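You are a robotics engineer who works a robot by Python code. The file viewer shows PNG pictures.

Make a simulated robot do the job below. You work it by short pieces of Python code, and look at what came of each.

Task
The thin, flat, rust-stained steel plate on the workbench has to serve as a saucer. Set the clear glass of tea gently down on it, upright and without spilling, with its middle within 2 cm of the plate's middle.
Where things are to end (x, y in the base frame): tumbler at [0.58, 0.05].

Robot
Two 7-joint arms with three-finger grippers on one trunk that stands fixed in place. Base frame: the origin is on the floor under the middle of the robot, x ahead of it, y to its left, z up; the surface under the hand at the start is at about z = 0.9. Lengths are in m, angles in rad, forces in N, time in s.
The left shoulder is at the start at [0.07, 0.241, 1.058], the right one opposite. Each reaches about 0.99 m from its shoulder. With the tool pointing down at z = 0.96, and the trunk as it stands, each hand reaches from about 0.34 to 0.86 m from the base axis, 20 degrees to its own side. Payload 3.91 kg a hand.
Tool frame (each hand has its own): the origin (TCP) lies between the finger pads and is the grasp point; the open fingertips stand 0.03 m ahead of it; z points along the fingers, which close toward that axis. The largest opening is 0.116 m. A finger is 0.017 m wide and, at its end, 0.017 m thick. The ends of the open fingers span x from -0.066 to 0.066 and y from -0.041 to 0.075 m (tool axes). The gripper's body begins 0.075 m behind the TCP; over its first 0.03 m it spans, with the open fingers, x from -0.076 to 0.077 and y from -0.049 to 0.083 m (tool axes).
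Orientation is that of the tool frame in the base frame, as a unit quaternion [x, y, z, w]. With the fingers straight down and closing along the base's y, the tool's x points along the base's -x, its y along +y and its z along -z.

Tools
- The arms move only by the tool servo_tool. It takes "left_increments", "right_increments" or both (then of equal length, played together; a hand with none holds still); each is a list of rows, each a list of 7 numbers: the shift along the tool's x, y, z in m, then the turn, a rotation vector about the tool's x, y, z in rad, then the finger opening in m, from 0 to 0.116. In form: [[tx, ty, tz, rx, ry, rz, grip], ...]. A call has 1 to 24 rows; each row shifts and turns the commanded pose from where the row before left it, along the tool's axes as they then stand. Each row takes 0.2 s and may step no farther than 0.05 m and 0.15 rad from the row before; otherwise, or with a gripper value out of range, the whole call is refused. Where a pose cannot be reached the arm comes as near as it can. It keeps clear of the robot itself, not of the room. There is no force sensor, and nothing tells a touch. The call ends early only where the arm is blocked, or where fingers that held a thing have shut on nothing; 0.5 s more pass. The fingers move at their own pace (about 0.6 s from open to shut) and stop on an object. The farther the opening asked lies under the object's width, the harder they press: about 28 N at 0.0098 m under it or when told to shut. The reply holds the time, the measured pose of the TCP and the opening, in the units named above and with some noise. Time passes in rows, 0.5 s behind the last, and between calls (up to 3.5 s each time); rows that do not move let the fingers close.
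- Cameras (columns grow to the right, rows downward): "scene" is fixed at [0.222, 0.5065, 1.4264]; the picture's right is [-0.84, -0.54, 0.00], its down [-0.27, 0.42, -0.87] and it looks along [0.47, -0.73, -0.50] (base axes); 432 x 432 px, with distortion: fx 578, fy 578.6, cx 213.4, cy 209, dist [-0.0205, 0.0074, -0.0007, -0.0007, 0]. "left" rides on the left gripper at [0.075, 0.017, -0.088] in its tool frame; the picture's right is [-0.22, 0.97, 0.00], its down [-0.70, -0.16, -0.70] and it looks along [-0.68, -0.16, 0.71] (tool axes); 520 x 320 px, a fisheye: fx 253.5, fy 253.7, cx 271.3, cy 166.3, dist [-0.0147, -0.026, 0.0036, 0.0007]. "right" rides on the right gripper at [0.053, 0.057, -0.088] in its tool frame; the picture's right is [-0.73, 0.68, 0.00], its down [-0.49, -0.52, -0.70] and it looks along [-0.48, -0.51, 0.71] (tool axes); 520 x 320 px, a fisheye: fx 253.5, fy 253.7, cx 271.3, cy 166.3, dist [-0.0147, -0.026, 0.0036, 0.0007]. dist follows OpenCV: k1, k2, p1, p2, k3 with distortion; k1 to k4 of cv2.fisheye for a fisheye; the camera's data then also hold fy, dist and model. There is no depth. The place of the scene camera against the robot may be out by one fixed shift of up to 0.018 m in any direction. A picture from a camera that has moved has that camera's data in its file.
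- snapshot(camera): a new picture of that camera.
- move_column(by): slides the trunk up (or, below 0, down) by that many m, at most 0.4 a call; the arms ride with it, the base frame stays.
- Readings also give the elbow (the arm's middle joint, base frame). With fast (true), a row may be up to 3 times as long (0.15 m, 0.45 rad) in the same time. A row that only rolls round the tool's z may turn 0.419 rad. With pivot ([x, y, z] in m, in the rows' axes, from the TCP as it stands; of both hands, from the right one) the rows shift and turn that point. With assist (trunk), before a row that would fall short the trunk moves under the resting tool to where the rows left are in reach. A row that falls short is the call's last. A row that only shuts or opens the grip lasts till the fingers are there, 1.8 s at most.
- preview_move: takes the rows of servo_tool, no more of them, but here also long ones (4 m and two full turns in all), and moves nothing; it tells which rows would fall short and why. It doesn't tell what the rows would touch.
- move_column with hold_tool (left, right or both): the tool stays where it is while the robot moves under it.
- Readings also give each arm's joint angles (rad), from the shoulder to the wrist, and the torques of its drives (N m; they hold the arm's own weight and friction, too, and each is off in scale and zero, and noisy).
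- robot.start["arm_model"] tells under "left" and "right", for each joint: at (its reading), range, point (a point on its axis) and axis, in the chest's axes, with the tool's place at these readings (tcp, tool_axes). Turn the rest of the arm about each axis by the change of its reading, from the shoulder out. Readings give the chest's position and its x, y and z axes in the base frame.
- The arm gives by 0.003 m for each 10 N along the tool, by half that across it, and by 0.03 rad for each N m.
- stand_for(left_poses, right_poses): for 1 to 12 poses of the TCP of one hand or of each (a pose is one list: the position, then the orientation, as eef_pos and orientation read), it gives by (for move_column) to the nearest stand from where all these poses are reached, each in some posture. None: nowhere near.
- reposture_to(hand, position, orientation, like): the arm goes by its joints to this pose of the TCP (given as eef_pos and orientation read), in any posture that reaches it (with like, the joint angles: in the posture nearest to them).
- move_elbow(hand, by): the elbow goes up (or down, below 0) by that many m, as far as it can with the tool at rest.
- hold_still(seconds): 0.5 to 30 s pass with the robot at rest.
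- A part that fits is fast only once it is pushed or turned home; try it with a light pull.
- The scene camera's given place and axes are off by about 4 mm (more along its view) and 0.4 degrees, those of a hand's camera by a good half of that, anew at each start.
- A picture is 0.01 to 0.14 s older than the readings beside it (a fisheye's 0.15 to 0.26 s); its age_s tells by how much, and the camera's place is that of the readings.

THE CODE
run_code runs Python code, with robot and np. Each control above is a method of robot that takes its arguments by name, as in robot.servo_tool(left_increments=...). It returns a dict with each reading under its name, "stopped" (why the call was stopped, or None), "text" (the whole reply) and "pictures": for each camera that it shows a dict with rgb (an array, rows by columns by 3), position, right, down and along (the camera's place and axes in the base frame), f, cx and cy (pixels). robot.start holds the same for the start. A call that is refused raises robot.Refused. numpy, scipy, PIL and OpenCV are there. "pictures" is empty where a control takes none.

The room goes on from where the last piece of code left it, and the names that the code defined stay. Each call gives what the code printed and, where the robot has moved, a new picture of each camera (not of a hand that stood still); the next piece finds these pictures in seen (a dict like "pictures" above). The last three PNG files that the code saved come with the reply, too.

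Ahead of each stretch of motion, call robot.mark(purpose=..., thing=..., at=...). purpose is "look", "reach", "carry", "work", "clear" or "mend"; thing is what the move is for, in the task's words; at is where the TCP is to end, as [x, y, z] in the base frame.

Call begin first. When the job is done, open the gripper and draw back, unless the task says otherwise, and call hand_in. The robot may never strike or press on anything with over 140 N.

Request:
begin()

```text
The code runs in /workdir/runs/start0.
time: 0.0
left_eef_pos: [0.6329, 0.17, 1.1815]
left_orientation: [0.0, 1.0, 0.0, -0.001]
left_width: 0.1159
left_joint angles: [2.742, 0.016, 0.208, 1.21, 0.501, -1.871, 0.782]
left_joint torques: [20.84, 3.17, 3.69, -12.21, 0.07, -0.18, -0.27]
left_elbow: [0.2428, 0.2387, 1.3882]
right_eef_pos: [0.5961, -0.3885, 1.1076]
right_orientation: [0.001, 1.0, 0.0, 0.0]
right_width: 0.1158
right_joint angles: [2.826, 0.145, -0.204, 1.47, 0.396, -1.587, 0.25]
right_joint torques: [18.58, -4.67, 1.42, -11.27, 0.2, -0.12, -0.1]
right_elbow: [0.2133, -0.2998, 1.3967]
trunk travel left (down, up): [-0.595, 0.245]
chest position: [0.0047, -0.0002, 1.057]
chest axes: [[1.0, -0.0004, -0.0039], [0.0004, 1.0, 0.0006], [0.0039, -0.0006, 1.0]]
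at 0 s; pictures: scene, right, left
```

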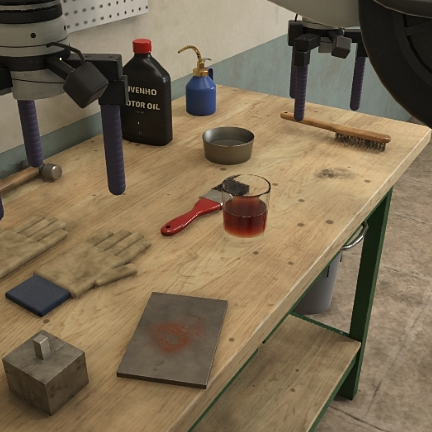

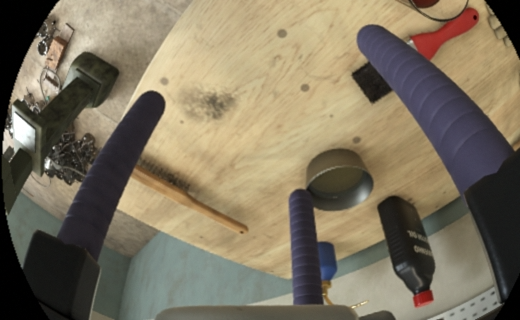

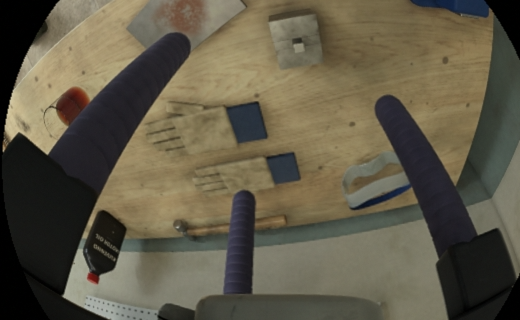

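```python
import cv2, json
from PIL import Image
print(robot.start.keys())
for k,p in robot.start['pictures'].items():
    print(k,{a:(b if a!='rgb' else b.shape) for a,b in p.items()})
    Image.fromarray(p['rgb']).resize((p['rgb'].shape[1]*3,p['rgb'].shape[0]*3),Image.BICUBIC).save(f'{k}0.png')
print(robot.start['arm_model'])
print(robot.start['text'])
```

```text
dict_keys(['stopped', 'text', 'time', 'left_eef_pos', 'left_orientation', 'left_width', 'left_joint angles', 'left_joint torques', 'left_elbow', 'right_eef_pos', 'right_orientation', 'right_width', 'right_joint angles', 'right_joint torques', 'right_elbow', 'trunk travel left (down, up)', 'chest position', 'chest axes', 'pictures', 'arm_model'])
scene {'position': array([0.222 , 0.5065, 1.4264]), 'right': array([-0.8394, -0.5435,  0.    ]), 'down': array([-0.2701,  0.4171, -0.8678]), 'along': array([ 0.4716, -0.7284, -0.4969]), 'f': 578.0, 'cx': 213.4, 'cy': 209.0, 'fy': 578.6, 'dist': array([-0.0205,  0.0074, -0.0007, -0.0007,  0.    ]), 'model': 'radial', 'age_s': 0.133, 'rgb': (432, 432, 3)}
right {'position': array([ 0.5429, -0.3324,  1.1944]), 'right': array([0.7329, 0.6803, 0.0015]), 'down': array([ 0.4851, -0.524 ,  0.7   ]), 'along': array([ 0.477 , -0.5123, -0.7141]), 'f': 253.5, 'cx': 271.3, 'cy': 166.3, 'fy': 253.7, 'dist': array([-0.0147, -0.026 ,  0.0036,  0.0007]), 'model': 'fisheye', 'age_s': 0.214, 'rgb': (320, 520, 3)}
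left {'position': array([0.5571, 0.1863, 1.2705]), 'right': array([ 2.245e-01,  9.745e-01, -4.000e-04]), 'down': array([ 0.6957, -0.1599,  0.7002]), 'along': array([ 0.6824, -0.1575, -0.7139]), 'f': 253.5, 'cx': 271.3, 'cy': 166.3, 'fy': 253.7, 'dist': array([-0.0147, -0.026 ,  0.0036,  0.0007]), 'model': 'fisheye', 'age_s': 0.245, 'rgb': (320, 520, 3)}
{'left': {'at': [2.74278, 0.01641, 0.20682, 1.20882, 0.50039, -1.87012, 0.78278], 'range': [[-1.15192, 2.96706], [-0.40143, 2.56563], [-2.56563, 2.56563], [0.03491, 2.51327], [-2.86234, 2.86234], [-2.86234, 2.86234], [-3.00197, 3.00197]], 'point': [[0.0659, 0.1658, 0.0005], [0.0659, 0.2417, 0.0005], [0.1086, 0.2436, 0.1029], [0.2377, 0.2412, 0.3299], [0.3616, 0.2209, 0.3595], [0.622, 0.1715, 0.3536], [0.6223, 0.1715, 0.2986]], 'axis': [[0.0, -1.0, 0.0006], [-0.923, 0.0003, 0.3848], [-0.3847, -0.0169, -0.9229], [0.1835, 0.9785, -0.0944], [-0.9822, 0.1863, 0.0223], [-0.6143, -0.6134, 0.4963], [-0.0068, 0.0005, 1.0]], 'slides': [False, False, False, False, False, False, False], 'tcp': [0.6235, 0.1714, 0.1286], 'tool_axes': [[-1.0, 0.0005, -0.0068], [0.0005, 1.0, -0.0005], [0.0068, -0.0005, -1.0]]}, 'right': {'at': [2.82551, 0.14521, -0.20368, 1.46939, 0.39706, -1.58703, 0.24888], 'range': [[-1.15192, 2.96706], [-0.40143, 2.56563], [-2.56563, 2.56563], [0.03491, 2.51327], [-2.86234, 2.86234], [-2.86234, 2.86234], [-3.00197, 3.00197]], 'point': [[0.0659, -0.1644, 0.0007], [0.0659, -0.2403, 0.0008], [0.0997, -0.2563, 0.1054], [0.2084, -0.3001, 0.3387], [0.3336, -0.3308, 0.3413], [0.5852, -0.3876, 0.28], [0.5856, -0.3876, 0.225]], 'axis': [[0.0, -1.0, 0.0006], [0.9517, -0.0002, -0.3071], [0.3039, -0.1441, 0.9417], [0.236, 0.9691, 0.0721], [0.949, -0.2139, -0.2315], [0.2162, -0.8397, -0.4982], [0.0068, -0.0007, -1.0]], 'slides':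 [False, False, False, False, False, False, False], 'tcp': [0.5867, -0.3877, 0.055], 'tool_axes': [[-1.0, 0.0004, -0.0068], [0.0004, 1.0, -0.0007], [0.0068, -0.0007, -1.0]]}}
time: 0.0
left_eef_pos: [0.6329, 0.17, 1.1815]
left_orientation: [0.0, 1.0, 0.0, -0.001]
left_width: 0.1159
left_joint angles: [2.742, 0.016, 0.208, 1.21, 0.501, -1.871, 0.782]
left_joint torques: [20.84, 3.17, 3.69, -12.21, 0.07, -0.18, -0.27]
left_elbow: [0.2428, 0.2387, 1.3882]
right_eef_pos: [0.5961, -0.3885, 1.1076]
right_orientation: [0.001, 1.0, 0.0, 0.0]
right_width: 0.1158
right_joint angles: [2.826, 0.145, -0.204, 1.47, 0.396, -1.587, 0.25]
right_joint torques: [18.58, -4.67, 1.42, -11.27, 0.2, -0.12, -0.1]
right_elbow: [0.2133, -0.2998, 1.3967]
trunk travel left (down, up): [-0.595, 0.245]
chest position: [0.0047, -0.0002, 1.057]
chest axes: [[1.0, -0.0004, -0.0039], [0.0004, 1.0, 0.0006], [0.0039, -0.0006, 1.0]]
at 0 s; pictures: scene0.png, right0.png, left0.png
```

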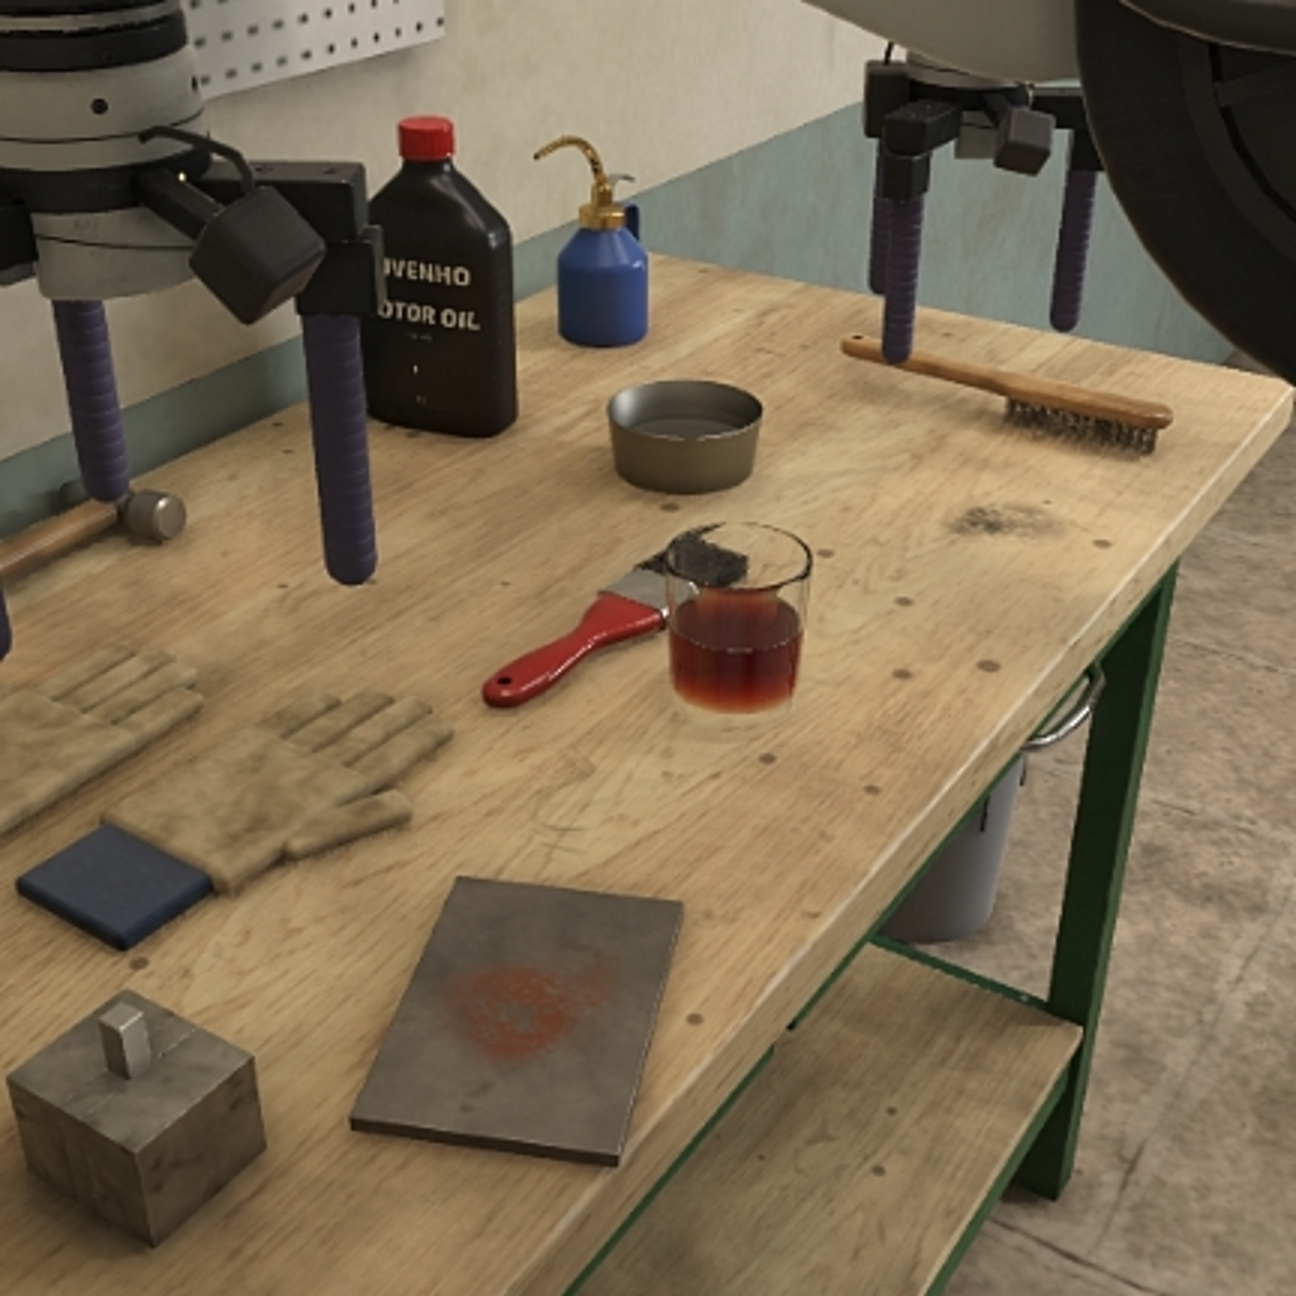

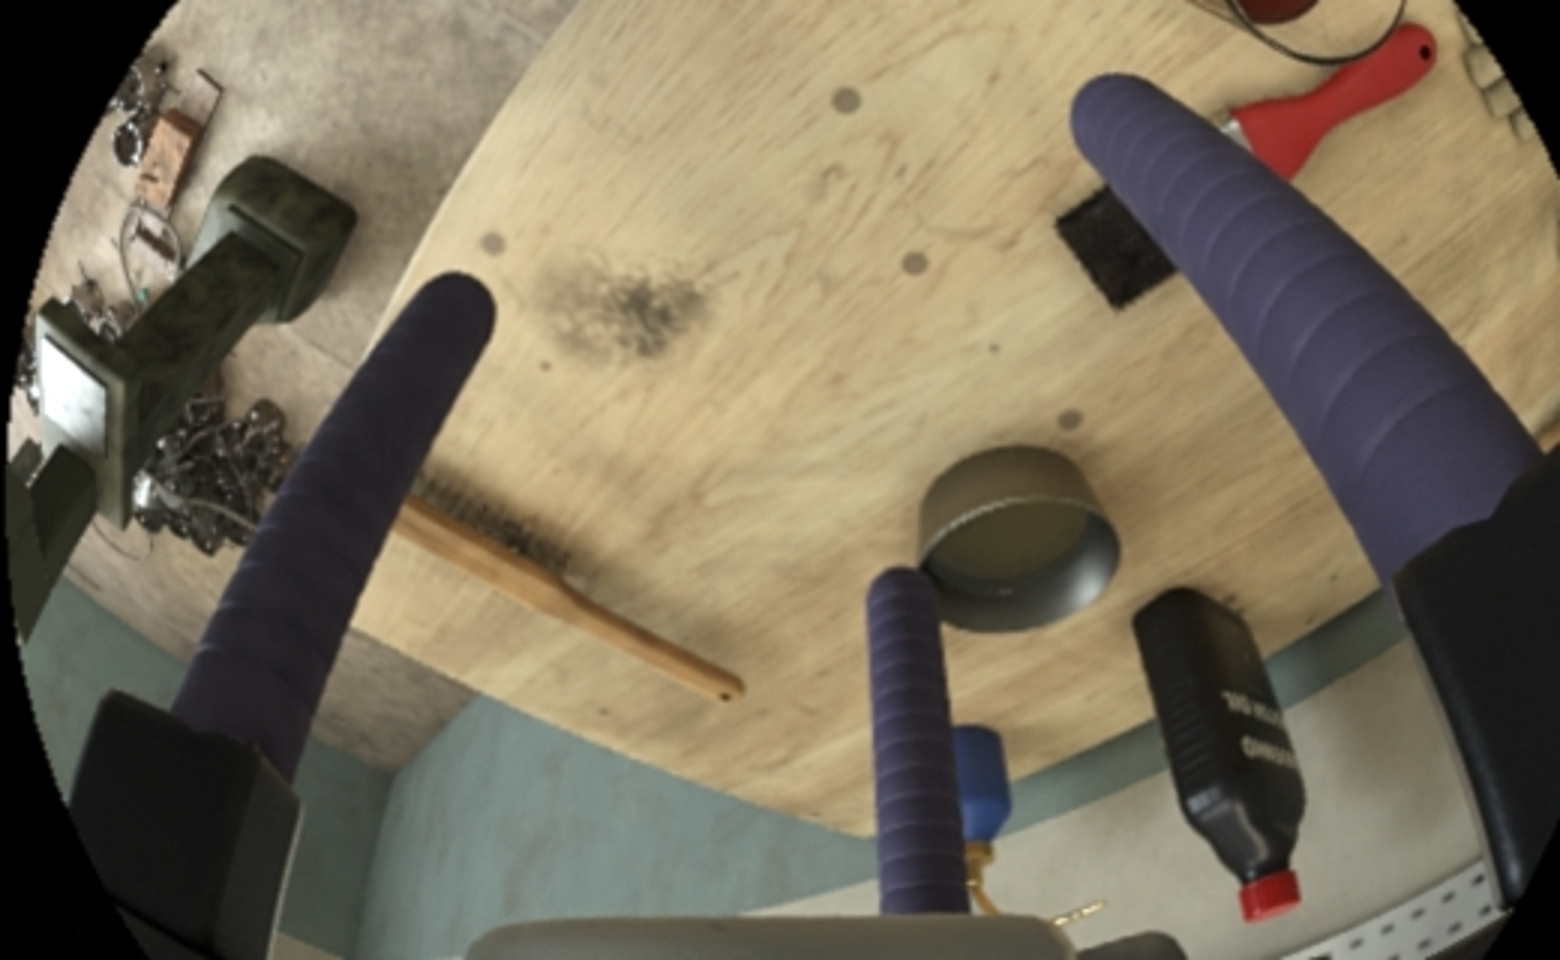

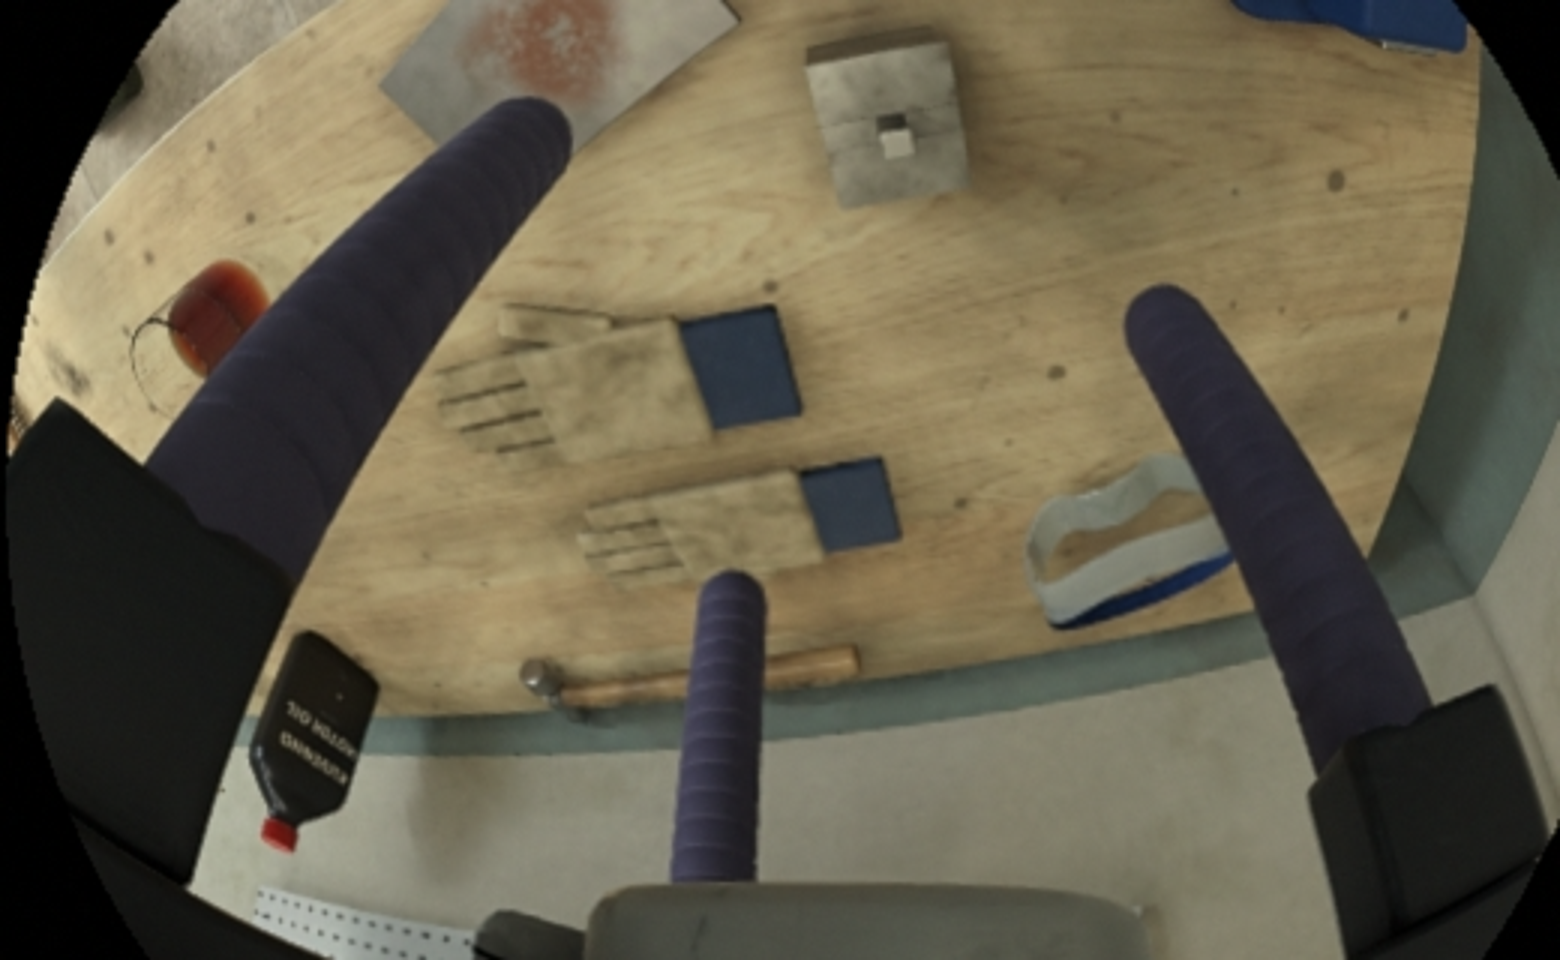

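```python
from scipy.spatial.transform import Rotation as R
from scipy.optimize import least_squares
def Kof(p): return np.array([[p['f'],0,p['cx']],[0,p['fy'],p['cy']],[0,0,1.]])
def axes(p): return np.stack([p['right'],p['down'],p['along']],1)
def ray(p,uv):
    uv=np.array(uv,float).reshape(1,1,2)
    if p['model']=='fisheye': n=cv2.fisheye.undistortPoints(uv,Kof(p),np.array(p['dist']))
    else: n=cv2.undistortPoints(uv,Kof(p),np.array(p['dist']))
    d=axes(p)@np.array([n[0,0,0],n[0,0,1],1]); return d/np.linalg.norm(d)
def proj(p,X):
    X=np.array(X,float).reshape(-1,3); c=(X-p['position'])@axes(p)
    if p['model']=='fisheye':
        r=np.hypot(c[:,0],c[:,1]); th=np.arctan2(r,c[:,2]); k=p['dist']
        td=th*(1+k[0]*th**2+k[1]*th**4+k[2]*th**6+k[3]*th**8)
        s=td/np.maximum(r,1e-9)
        return np.stack([p['f']*c[:,0]*s+p['cx'],p['fy']*c[:,1]*s+p['cy']],1)
    return cv2.projectPoints(c,np.zeros(3),np.zeros(3),Kof(p),np.array(p['dist']))[0].reshape(-1,2)
def onz(p,uv,z):
    d=ray(p,uv); return p['position']+d*(z-p['position'][2])/d[2]
def tri(obs):
    A=np.zeros((3,3));b=np.zeros(3)
    for p,uv in obs:
        d=ray(p,uv);M=np.eye(3)-np.outer(d,d);A+=M;b+=M@p['position']
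    X=np.linalg.solve(A,b)
    return X,[np.linalg.norm(np.cross(X-p['position'],ray(p,uv))) for p,uv in obs]
def crop(p,x0,y0,x1,y1,s,name,pts=None):
    im=Image.fromarray(p['rgb']).crop((x0,y0,x1,y1)).resize(((x1-x0)*s,(y1-y0)*s),Image.BICUBIC)
    a=np.array(im)
    if pts is not None:
        for u,v in pts:
            cv2.circle(a,(int(round((u-x0+.5)*s-.5)),int(round((v-y0+.5)*s-.5))),1,(0,255,0),-1)
    Image.fromarray(a).save(name)
P=robot.start['pictures'];S=P['scene'];L0=P['left'];R0=P['right']
f=lambda u,v:((u+.5)/3-.5,(v+.5)/3-.5)
np.set_printoptions(precision=4,suppress=True)
print('plate c',tri([(S,f(683,902)),(L0,f(381,87))]))
print('plate c',tri([(S,f(352,1121)),(L0,f(738,20))]))
print('knot',tri([(S,f(139,963)),(L0,f(770,287))]))
print('knot',tri([(S,f(767,759)),(L0,f(250,217))]))
print('knot',tri([(S,f(872,790)),(L0,f(211,146))]))
print('knot',tri([(S,f(1102,544)),(R0,f(492,243))]))
print('knot',tri([(S,f(904,602)),(R0,f(846,100))]))
print('knot',tri([(S,f(825,553)),(R0,f(914,263))]))
print('knot',tri([(S,f(669,507)),(R0,f(1070,419))]))
for c in [(459,877),(683,902),(619,1156),(352,1121)]: print(onz(S,f(*c),0.905))
print('glass',onz(S,f(733,705),0.9))
crop(S,205,160,290,255,12,'a.png')
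crop(L0,30,70,110,150,12,'b.png')
crop(R0,380,0,490,50,10,'c.png')
```

```text
plate c (array([ 0.5616, -0.0521,  0.9001]), [np.float64(0.0018435096401403458), np.float64(0.0018435096401404369)])
plate c (array([0.5988, 0.1404, 0.9019]), [np.float64(0.00046927457146124366), np.float64(0.0004692745714612381)])
knot (array([0.7478, 0.1173, 0.8986]), [np.float64(0.0005123923131016292), np.float64(0.0005123923131015341)])
knot (array([ 0.5921, -0.1911,  0.893 ]), [np.float64(0.0005152522295623445), np.float64(0.000515252229562135)])
knot (array([ 0.5317, -0.1978,  0.8912]), [np.float64(0.0007277423456069453), np.float64(0.0007277423456070888)])
knot (array([ 0.525 , -0.5247,  0.9005]), [np.float64(0.0015626256338015078), np.float64(0.001562625633801659)])
knot (array([ 0.6006, -0.3783,  0.9023]), [np.float64(0.0013120466077766626), np.float64(0.0013120466077766024)])
knot (array([ 0.672 , -0.4099,  0.9029]), [np.float64(0.0006649721290479212), np.float64(0.0006649721290479865)])
knot (array([ 0.7934, -0.4116,  0.9033]), [np.float64(0.00021968578839902131), np.float64(0.0002196857883990583)])
[ 0.6591 -0.0064  0.905 ]
[ 0.5581 -0.0491  0.905 ]
[0.4958 0.0996 0.905 ]
[0.5969 0.1429 0.905 ]
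glass [ 0.6302 -0.2197  0.9   ]
at 0 s; pictures: a.png, b.png, c.png
```

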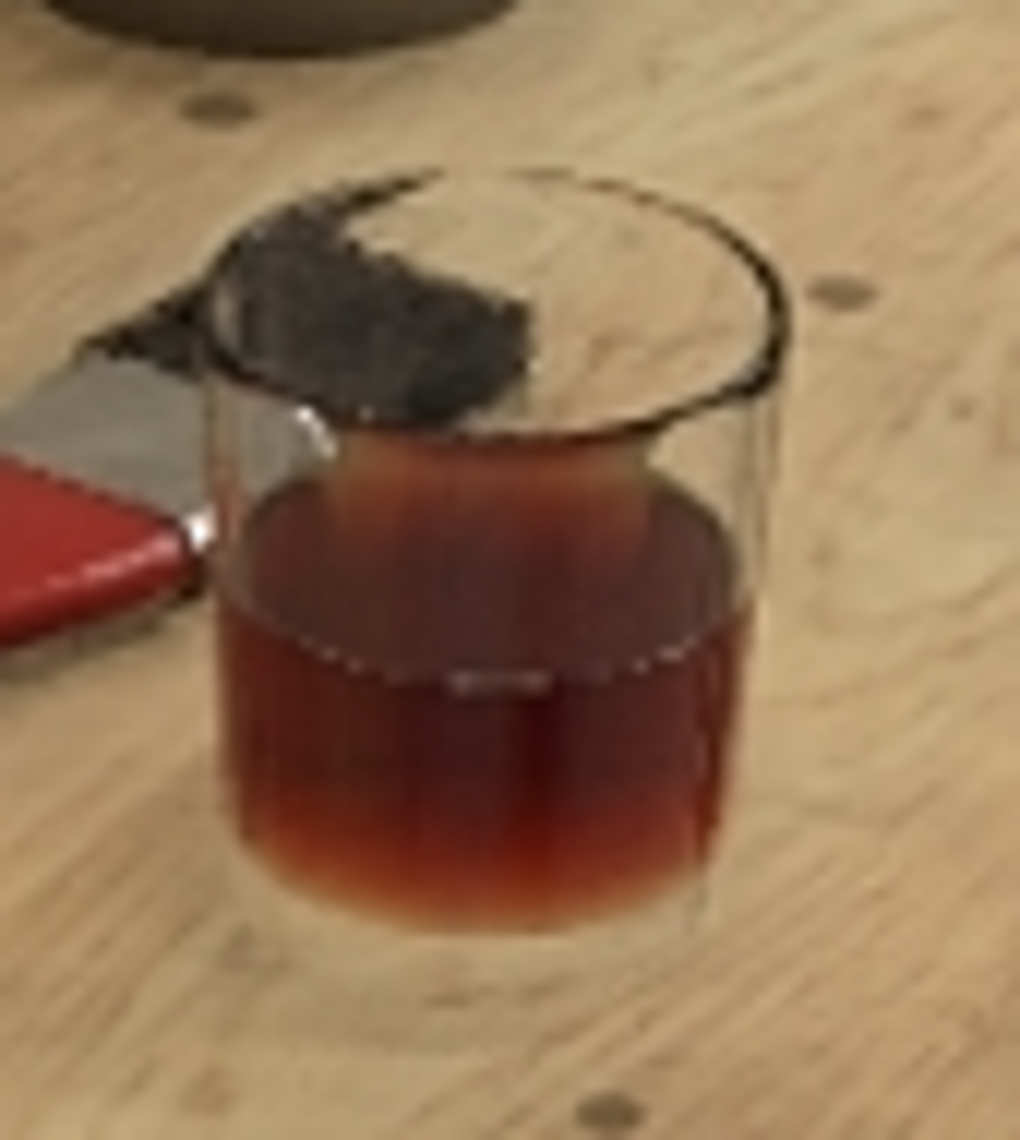

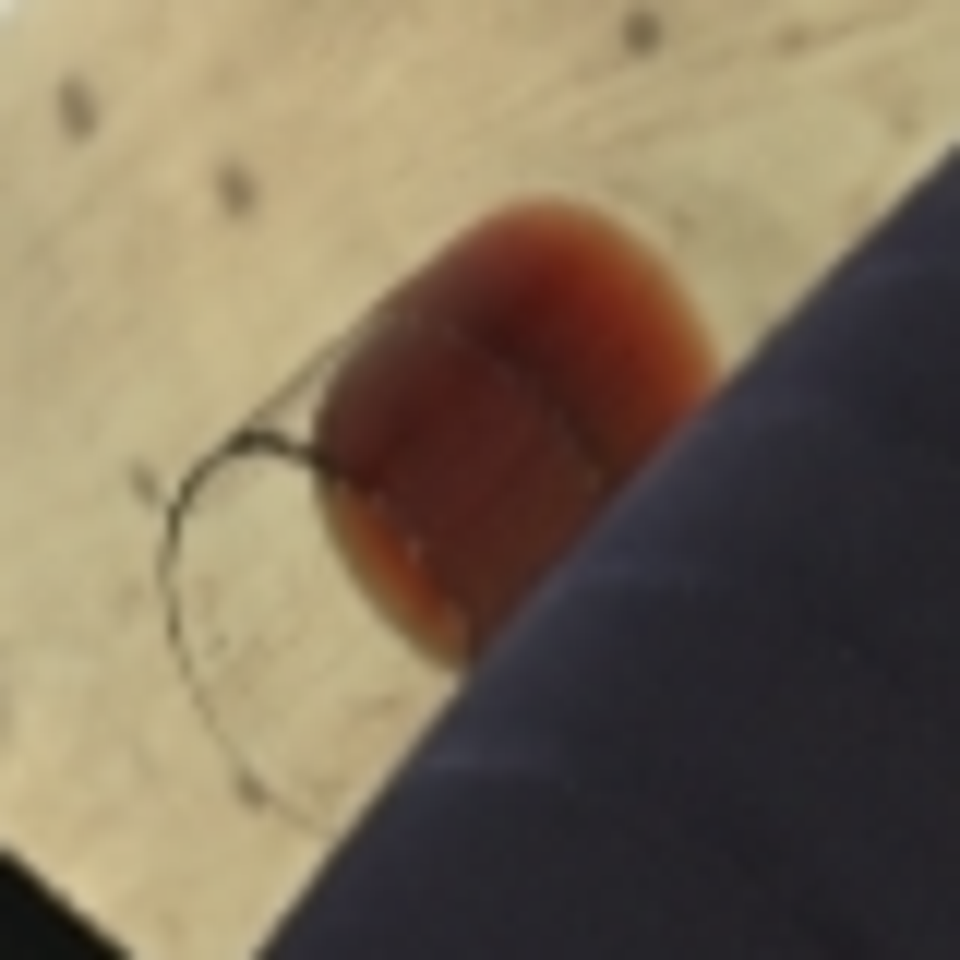

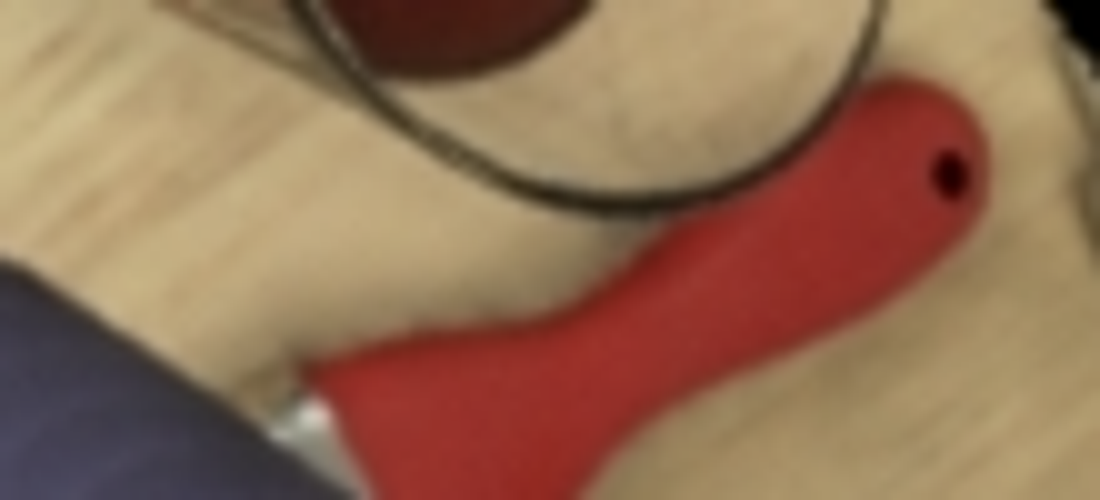

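```python
g=lambda pts,x0,y0,s:[((u+.5)/s-.5+x0,(v+.5)/s-.5+y0) for u,v in pts]
rimS=g([(205,320),(230,262),(300,213),(400,182),(540,173),(630,188),(720,232),(770,285),(781,330),(760,380),(690,412),(620,432),(520,440),(420,432),(300,402),(230,365)],205,160,12)
rimL=g([(320,465),(255,440),(205,465),(175,520),(166,580),(178,650),(210,730),(255,790),(320,832)],30,70,12)
rimR=g([(298,5),(335,60),(400,120),(470,168),(540,197),(620,208),(700,197),(780,160),(840,100),(872,45),(880,5)],380,0,10)
def rimres(x,obs):
    r=[]
    for p,pts in obs:
        for uv in pts:
            X=onz(p,uv,x[2]); r.append(np.hypot(X[0]-x[0],X[1]-x[1])-x[3])
    return np.array(r)
for name,obs in [('all',[(S,rimS),(L0,rimL),(R0,rimR)]),('SL',[(S,rimS),(L0,rimL)]),('SR',[(S,rimS),(R0,rimR)]),('LR',[(L0,rimL),(R0,rimR)])]:
    s=least_squares(rimres,[.63,-.22,.99,.04],args=(obs,)); print(name,s.x,np.std(s.fun))
def circ(c,r,n=60):
    t=np.linspace(0,2*np.pi,n,endpoint=False); return np.stack([c[0]+r*np.cos(t),c[1]+r*np.sin(t),np.full(n,c[2])],1)
s=least_squares(rimres,[.63,-.22,.99,.04],args=([(S,rimS),(L0,rimL),(R0,rimR)],)).x
pts=np.vstack([circ(s[:3],s[3]),circ([s[0],s[1],.9],s[3]-.004)])
crop(S,205,160,290,255,12,'a.png',proj(S,pts))
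crop(L0,30,70,110,150,12,'b.png',proj(L0,pts))
# fingertips
for nm,obs in [('L near',[(S,f(351,565)),(L0,f(530,135))]),('L far',[(S,f(106,485)),(L0,f(733,600))]),('R1',[(S,f(897,350)),(R0,f(1115,115))]),('R2',[(S,f(1065,320)),(R0,f(455,310))]),('R3',[(S,f(880,285)),(R0,f(902,598))])]:
    X,e=tri(obs); h='left' if nm[0]=='L' else 'right'
    print(nm,X,R.from_quat(robot.start[h+'_orientation']).inv().apply(X-np.array(robot.start[h+'_eef_pos'])),e)
print('brush',tri([(S,f(503,682)),(R0,f(1425,52))]), onz(S,f(665,615),.91))
```

```text
all [ 0.6327 -0.2221  0.9939  0.0384] 0.0019513588535194212
SL [ 0.6383 -0.2346  0.9863  0.0396] 0.0012848074168370321
SR [ 0.6306 -0.2212  0.9946  0.0393] 0.0008352993571802895
LR [ 0.6342 -0.2222  0.9947  0.0372] 0.0014762138265576698
L near [0.576  0.1368 1.1618] [ 0.0569 -0.0332  0.0198] [np.float64(0.001218890394015426), np.float64(0.0012188903940152072)]
L far [0.6899 0.1364 1.1615] [-0.057  -0.0336  0.0199] [np.float64(0.0007072778430900929), np.float64(0.0007072778430903076)]
R1 [ 0.5921 -0.3215  1.0882] [0.0041 0.067  0.0194] [np.float64(0.00042392475800989113), np.float64(0.00042392475800990853)]
R2 [ 0.5355 -0.4209  1.0855] [ 0.0605 -0.0325  0.0221] [np.float64(0.002331222200241166), np.float64(0.0023312222002407784)]
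R3 [ 0.6499 -0.4187  1.087 ] [-0.0538 -0.0301  0.0206] [np.float64(0.000555434527866613), np.float64(0.0005554345278666148)]
brush (array([ 0.7379, -0.1475,  0.9166]), [np.float64(1.2464967277322219e-05), np.float64(1.2464967277467566e-05)]) [ 0.7086 -0.2717  0.91  ]
at 0 s; pictures: a.png, b.png
```

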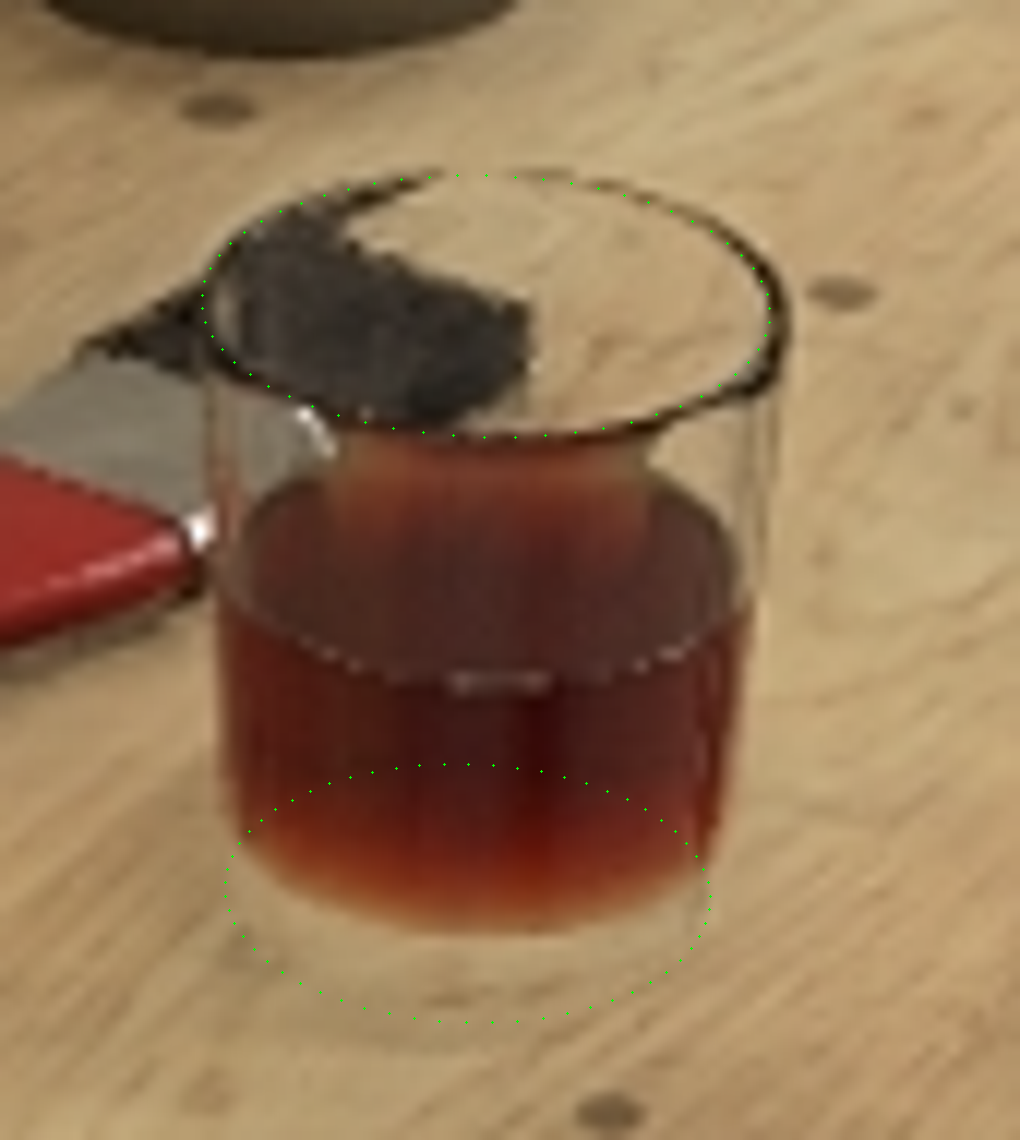

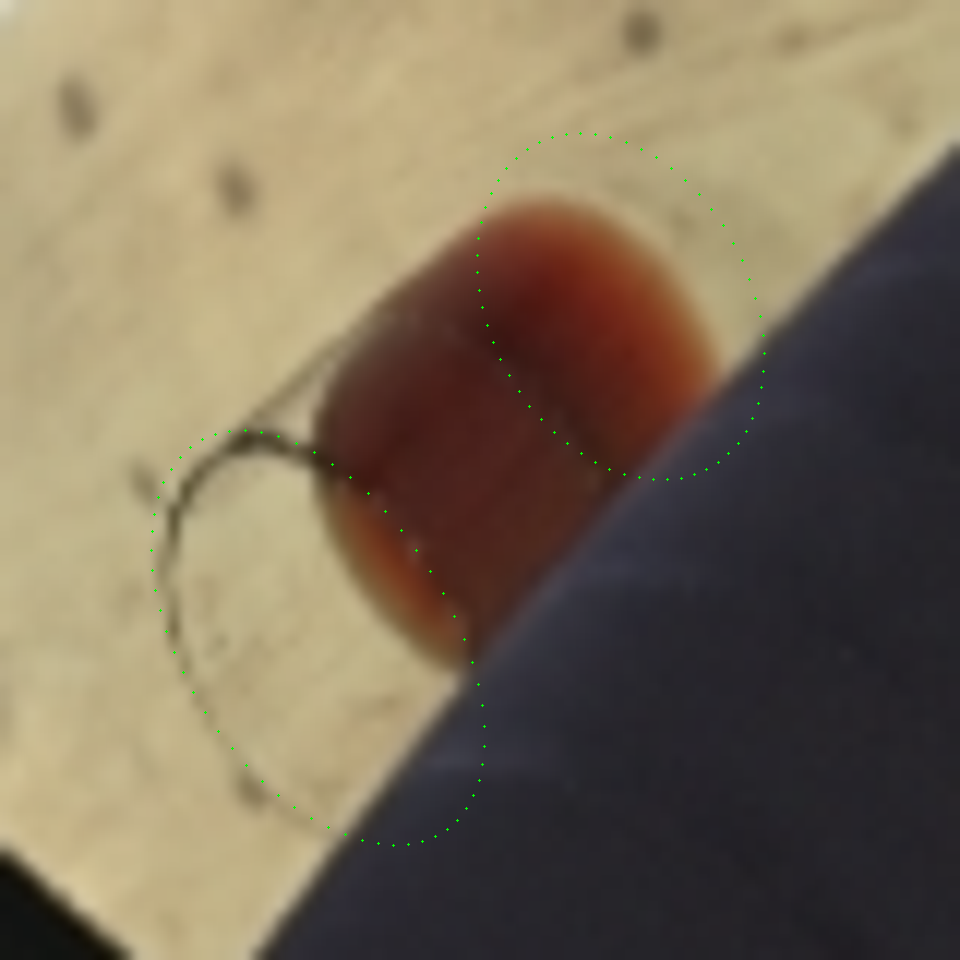

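```python
def Rdown(yaw): return R.from_euler('z',yaw,degrees=True)*R.from_quat([0,1,0,0])
def rows_from(p0,r0,poses):
    rows=[];p=np.array(p0,float);r=r0
    for q,rq,w in poses:
        q=np.array(q,float)
        rows.append([*map(float,r.inv().apply(q-p)),*map(float,(r.inv()*rq).as_rotvec()),float(w)]);p=q;r=rq
    return rows
st=robot.start
def cur(st,h): return np.array(st[h+'_eef_pos']),R.from_quat(st[h+'_orientation'])
for h,yaw in [('right',0),('right',45),('right',60),('left',0)]:
    r=Rdown(yaw)
    poses=[([.632,-.222,1.06],r,.116),([.632,-.222,.965],r,.116),([.632,-.222,1.0],r,.116),([.578,.047,1.0],r,.116),([.578,.047,.97],r,.116),([.578,.047,1.06],r,.116)]
    out=robot.preview_move(**{h+'_increments':rows_from(*cur(st,h),poses)})
    print(h,yaw,out['text'])
# size of the hands in the scene picture
pts=[]
for h in ['left','right']:
    p=np.array(st[h+'_eef_pos'])
    for dz in [.075,.125,.17]:
        pts.append(circ(p+[0,0,dz],.045))
crop(S,0,0,432,216,3,'a.png',proj(S,np.vstack(pts)))
```

```text
right 0 every row is in reach
right 45 every row is in reach
right 60 every row is in reach
left 0 left hand would fall short: row 1 (row 1: joint 2 at its end (1 is at the shoulder); short by 0.012 m and 0.0 rad; another posture of the arm reaches the last pose; with assist the robot looks for a place from which the rows are in reach)
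at 0 s; pictures: scene, a.png
```

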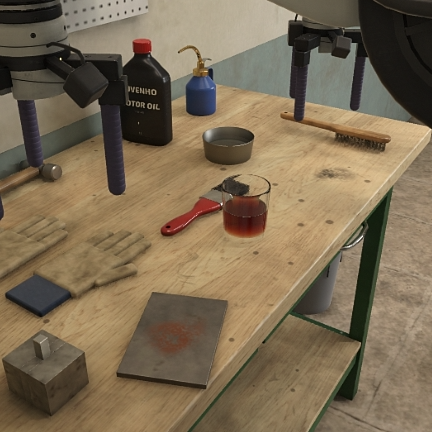

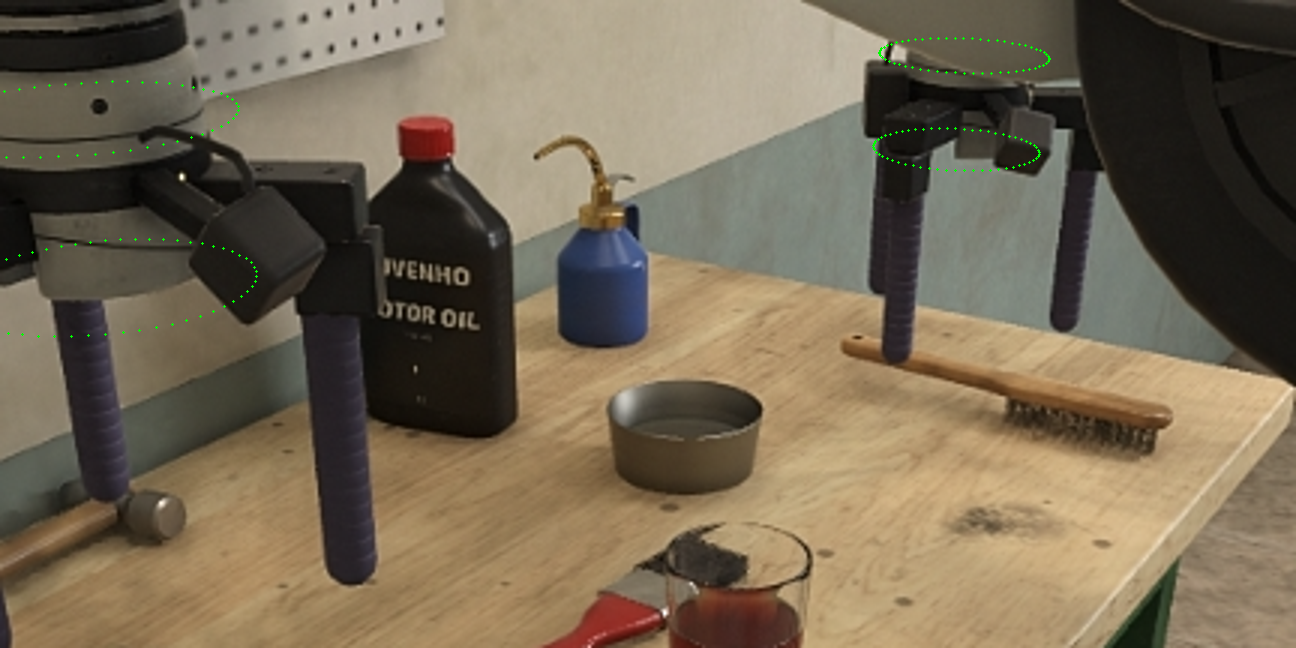

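```python
from scipy.spatial.transform import Slerp
def ease(n): return (1-np.cos(np.pi*np.arange(1,n+1)/n))/2
def line(p0,r0,p1,r1,n,w0,w1=None):
    if w1 is None: w1=w0
    sl=Slerp([0,1],R.concatenate([r0,r1])); p0=np.array(p0);p1=np.array(p1)
    return [(p0+(p1-p0)*s,sl(min(s,1.0)),w0+(w1-w0)*s) for s in ease(n)]
RG=Rdown(45)
p0,r0=cur(st,'right')
pre=np.array([.632,-.222,1.055])
robot.mark(purpose='reach',thing='clear glass of tea',at=[.632,-.222,.968])
st=robot.servo_tool(right_increments=rows_from(p0,r0,line(p0,r0,pre,RG,9,.116)))
print(st['text'])
```

```text
time: 2.9
left_eef_pos: [0.6333, 0.1697, 1.1803]
left_orientation: [0.001, 1.0, 0.001, -0.001]
left_width: 0.1159
left_joint angles: [2.744, 0.016, 0.208, 1.208, 0.501, -1.871, 0.784]
left_joint torques: [20.6, 2.88, 3.63, -12.63, 0.07, -0.17, -0.27]
left_elbow: [0.2428, 0.2387, 1.3882]
right_eef_pos: [0.6303, -0.2216, 1.0568]
right_orientation: [-0.383, 0.924, -0.001, 0.0]
right_width: 0.1158
right_joint angles: [2.724, 0.099, 0.152, 1.508, 0.257, -1.459, -0.211]
right_joint torques: [21.28, 0.62, 2.31, -11.16, 0.22, -0.14, -0.12]
right_elbow: [0.2505, -0.2728, 1.3834]
right joints allow a turn about the tool's z of: [2.094, -4.189]
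trunk travel left (down, up): [-0.595, 0.245]
chest position: [0.0048, 0.0003, 1.057]
chest axes: [[1.0, 0.0, -0.004], [0.0, 1.0, 0.0002], [0.004, -0.0002, 1.0]]
at 3 s; pictures: scene, right
```

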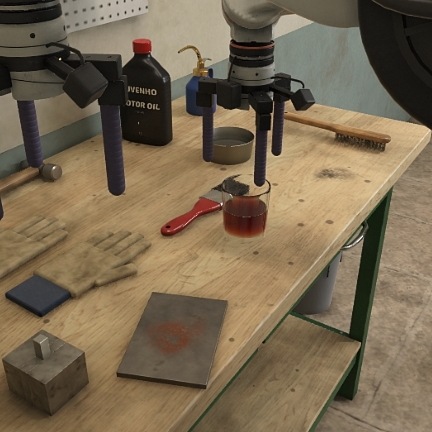

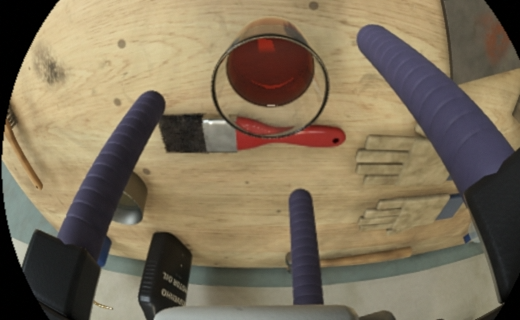

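```python
R1=seen['right'];S1=seen['scene']
from scipy.ndimage import map_coordinates
def rim_pts(p,c,r,span=.007,n=48):
    gray=p['rgb'].astype(float).mean(2);out=[]
    for t in np.linspace(0,2*np.pi,n,endpoint=False):
        rr=np.linspace(r-span,r+span,57)
        uv=proj(p,np.stack([c[0]+rr*np.cos(t),c[1]+rr*np.sin(t),np.full(57,c[2])],1))
        v=map_coordinates(gray,[uv[:,1],uv[:,0]],order=1,mode='nearest')
        sc=np.minimum(v[:-16],v[16:])-v[8:-8]; i=np.argmax(sc)
        if sc[i]>15: out.append(uv[i+8])
    return out
rimR1=rim_pts(R1,[.632,-.222,.994],.039)
for name,obs in [('all',[(S,rimS),(L0,rimL),(R0,rimR),(R1,rimR1)]),('SR1',[(S,rimS),(R1,rimR1)]),('R0R1',[(R0,rimR),(R1,rimR1)])]:
    s=least_squares(rimres,[.63,-.22,.99,.04],args=(obs,),loss='soft_l1',f_scale=.001); print(name,s.x,np.std(s.fun))
crop(R1,190,0,350,150,7,'a.png',rimR1)
pp=np.array(st['right_eef_pos'])
crop(S1,170,0,370,250,5,'b.png',proj(S1,np.vstack([circ(pp+[0,0,.225],.05),circ(pp+[0,0,-.0215],.0665)])))
# table height from right cam two views
for a,b in [((846,100),(121.5,43.5)),((914,263),(117.5,102))]:
    print(tri([(R0,f(*a)),(R1,b)]))
print(tri([(S,f(767,759)),(R1,(313.5,6))]))
crop(R1,0,0,520,320,3,'c.png')
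```

```text
all [ 0.6305 -0.2223  0.994   0.0385] 0.0017644157211863251
SR1 [ 0.6299 -0.2223  0.9941  0.0385] 0.0008350083460617067
R0R1 [ 0.63   -0.2223  0.994   0.0386] 0.0009698057096548563
(array([ 0.5999, -0.3771,  0.9076]), [np.float64(0.0008598428197199235), np.float64(0.0008598428197198031)])
(array([ 0.6704, -0.4088,  0.9068]), [np.float64(0.000569626413104976), np.float64(0.0005696264131050975)])
(array([ 0.5861, -0.1812,  0.9012]), [np.float64(0.00030867095706167534), np.float64(0.00030867095706162915)])
at 3 s; pictures: a.png, b.png, c.png
```

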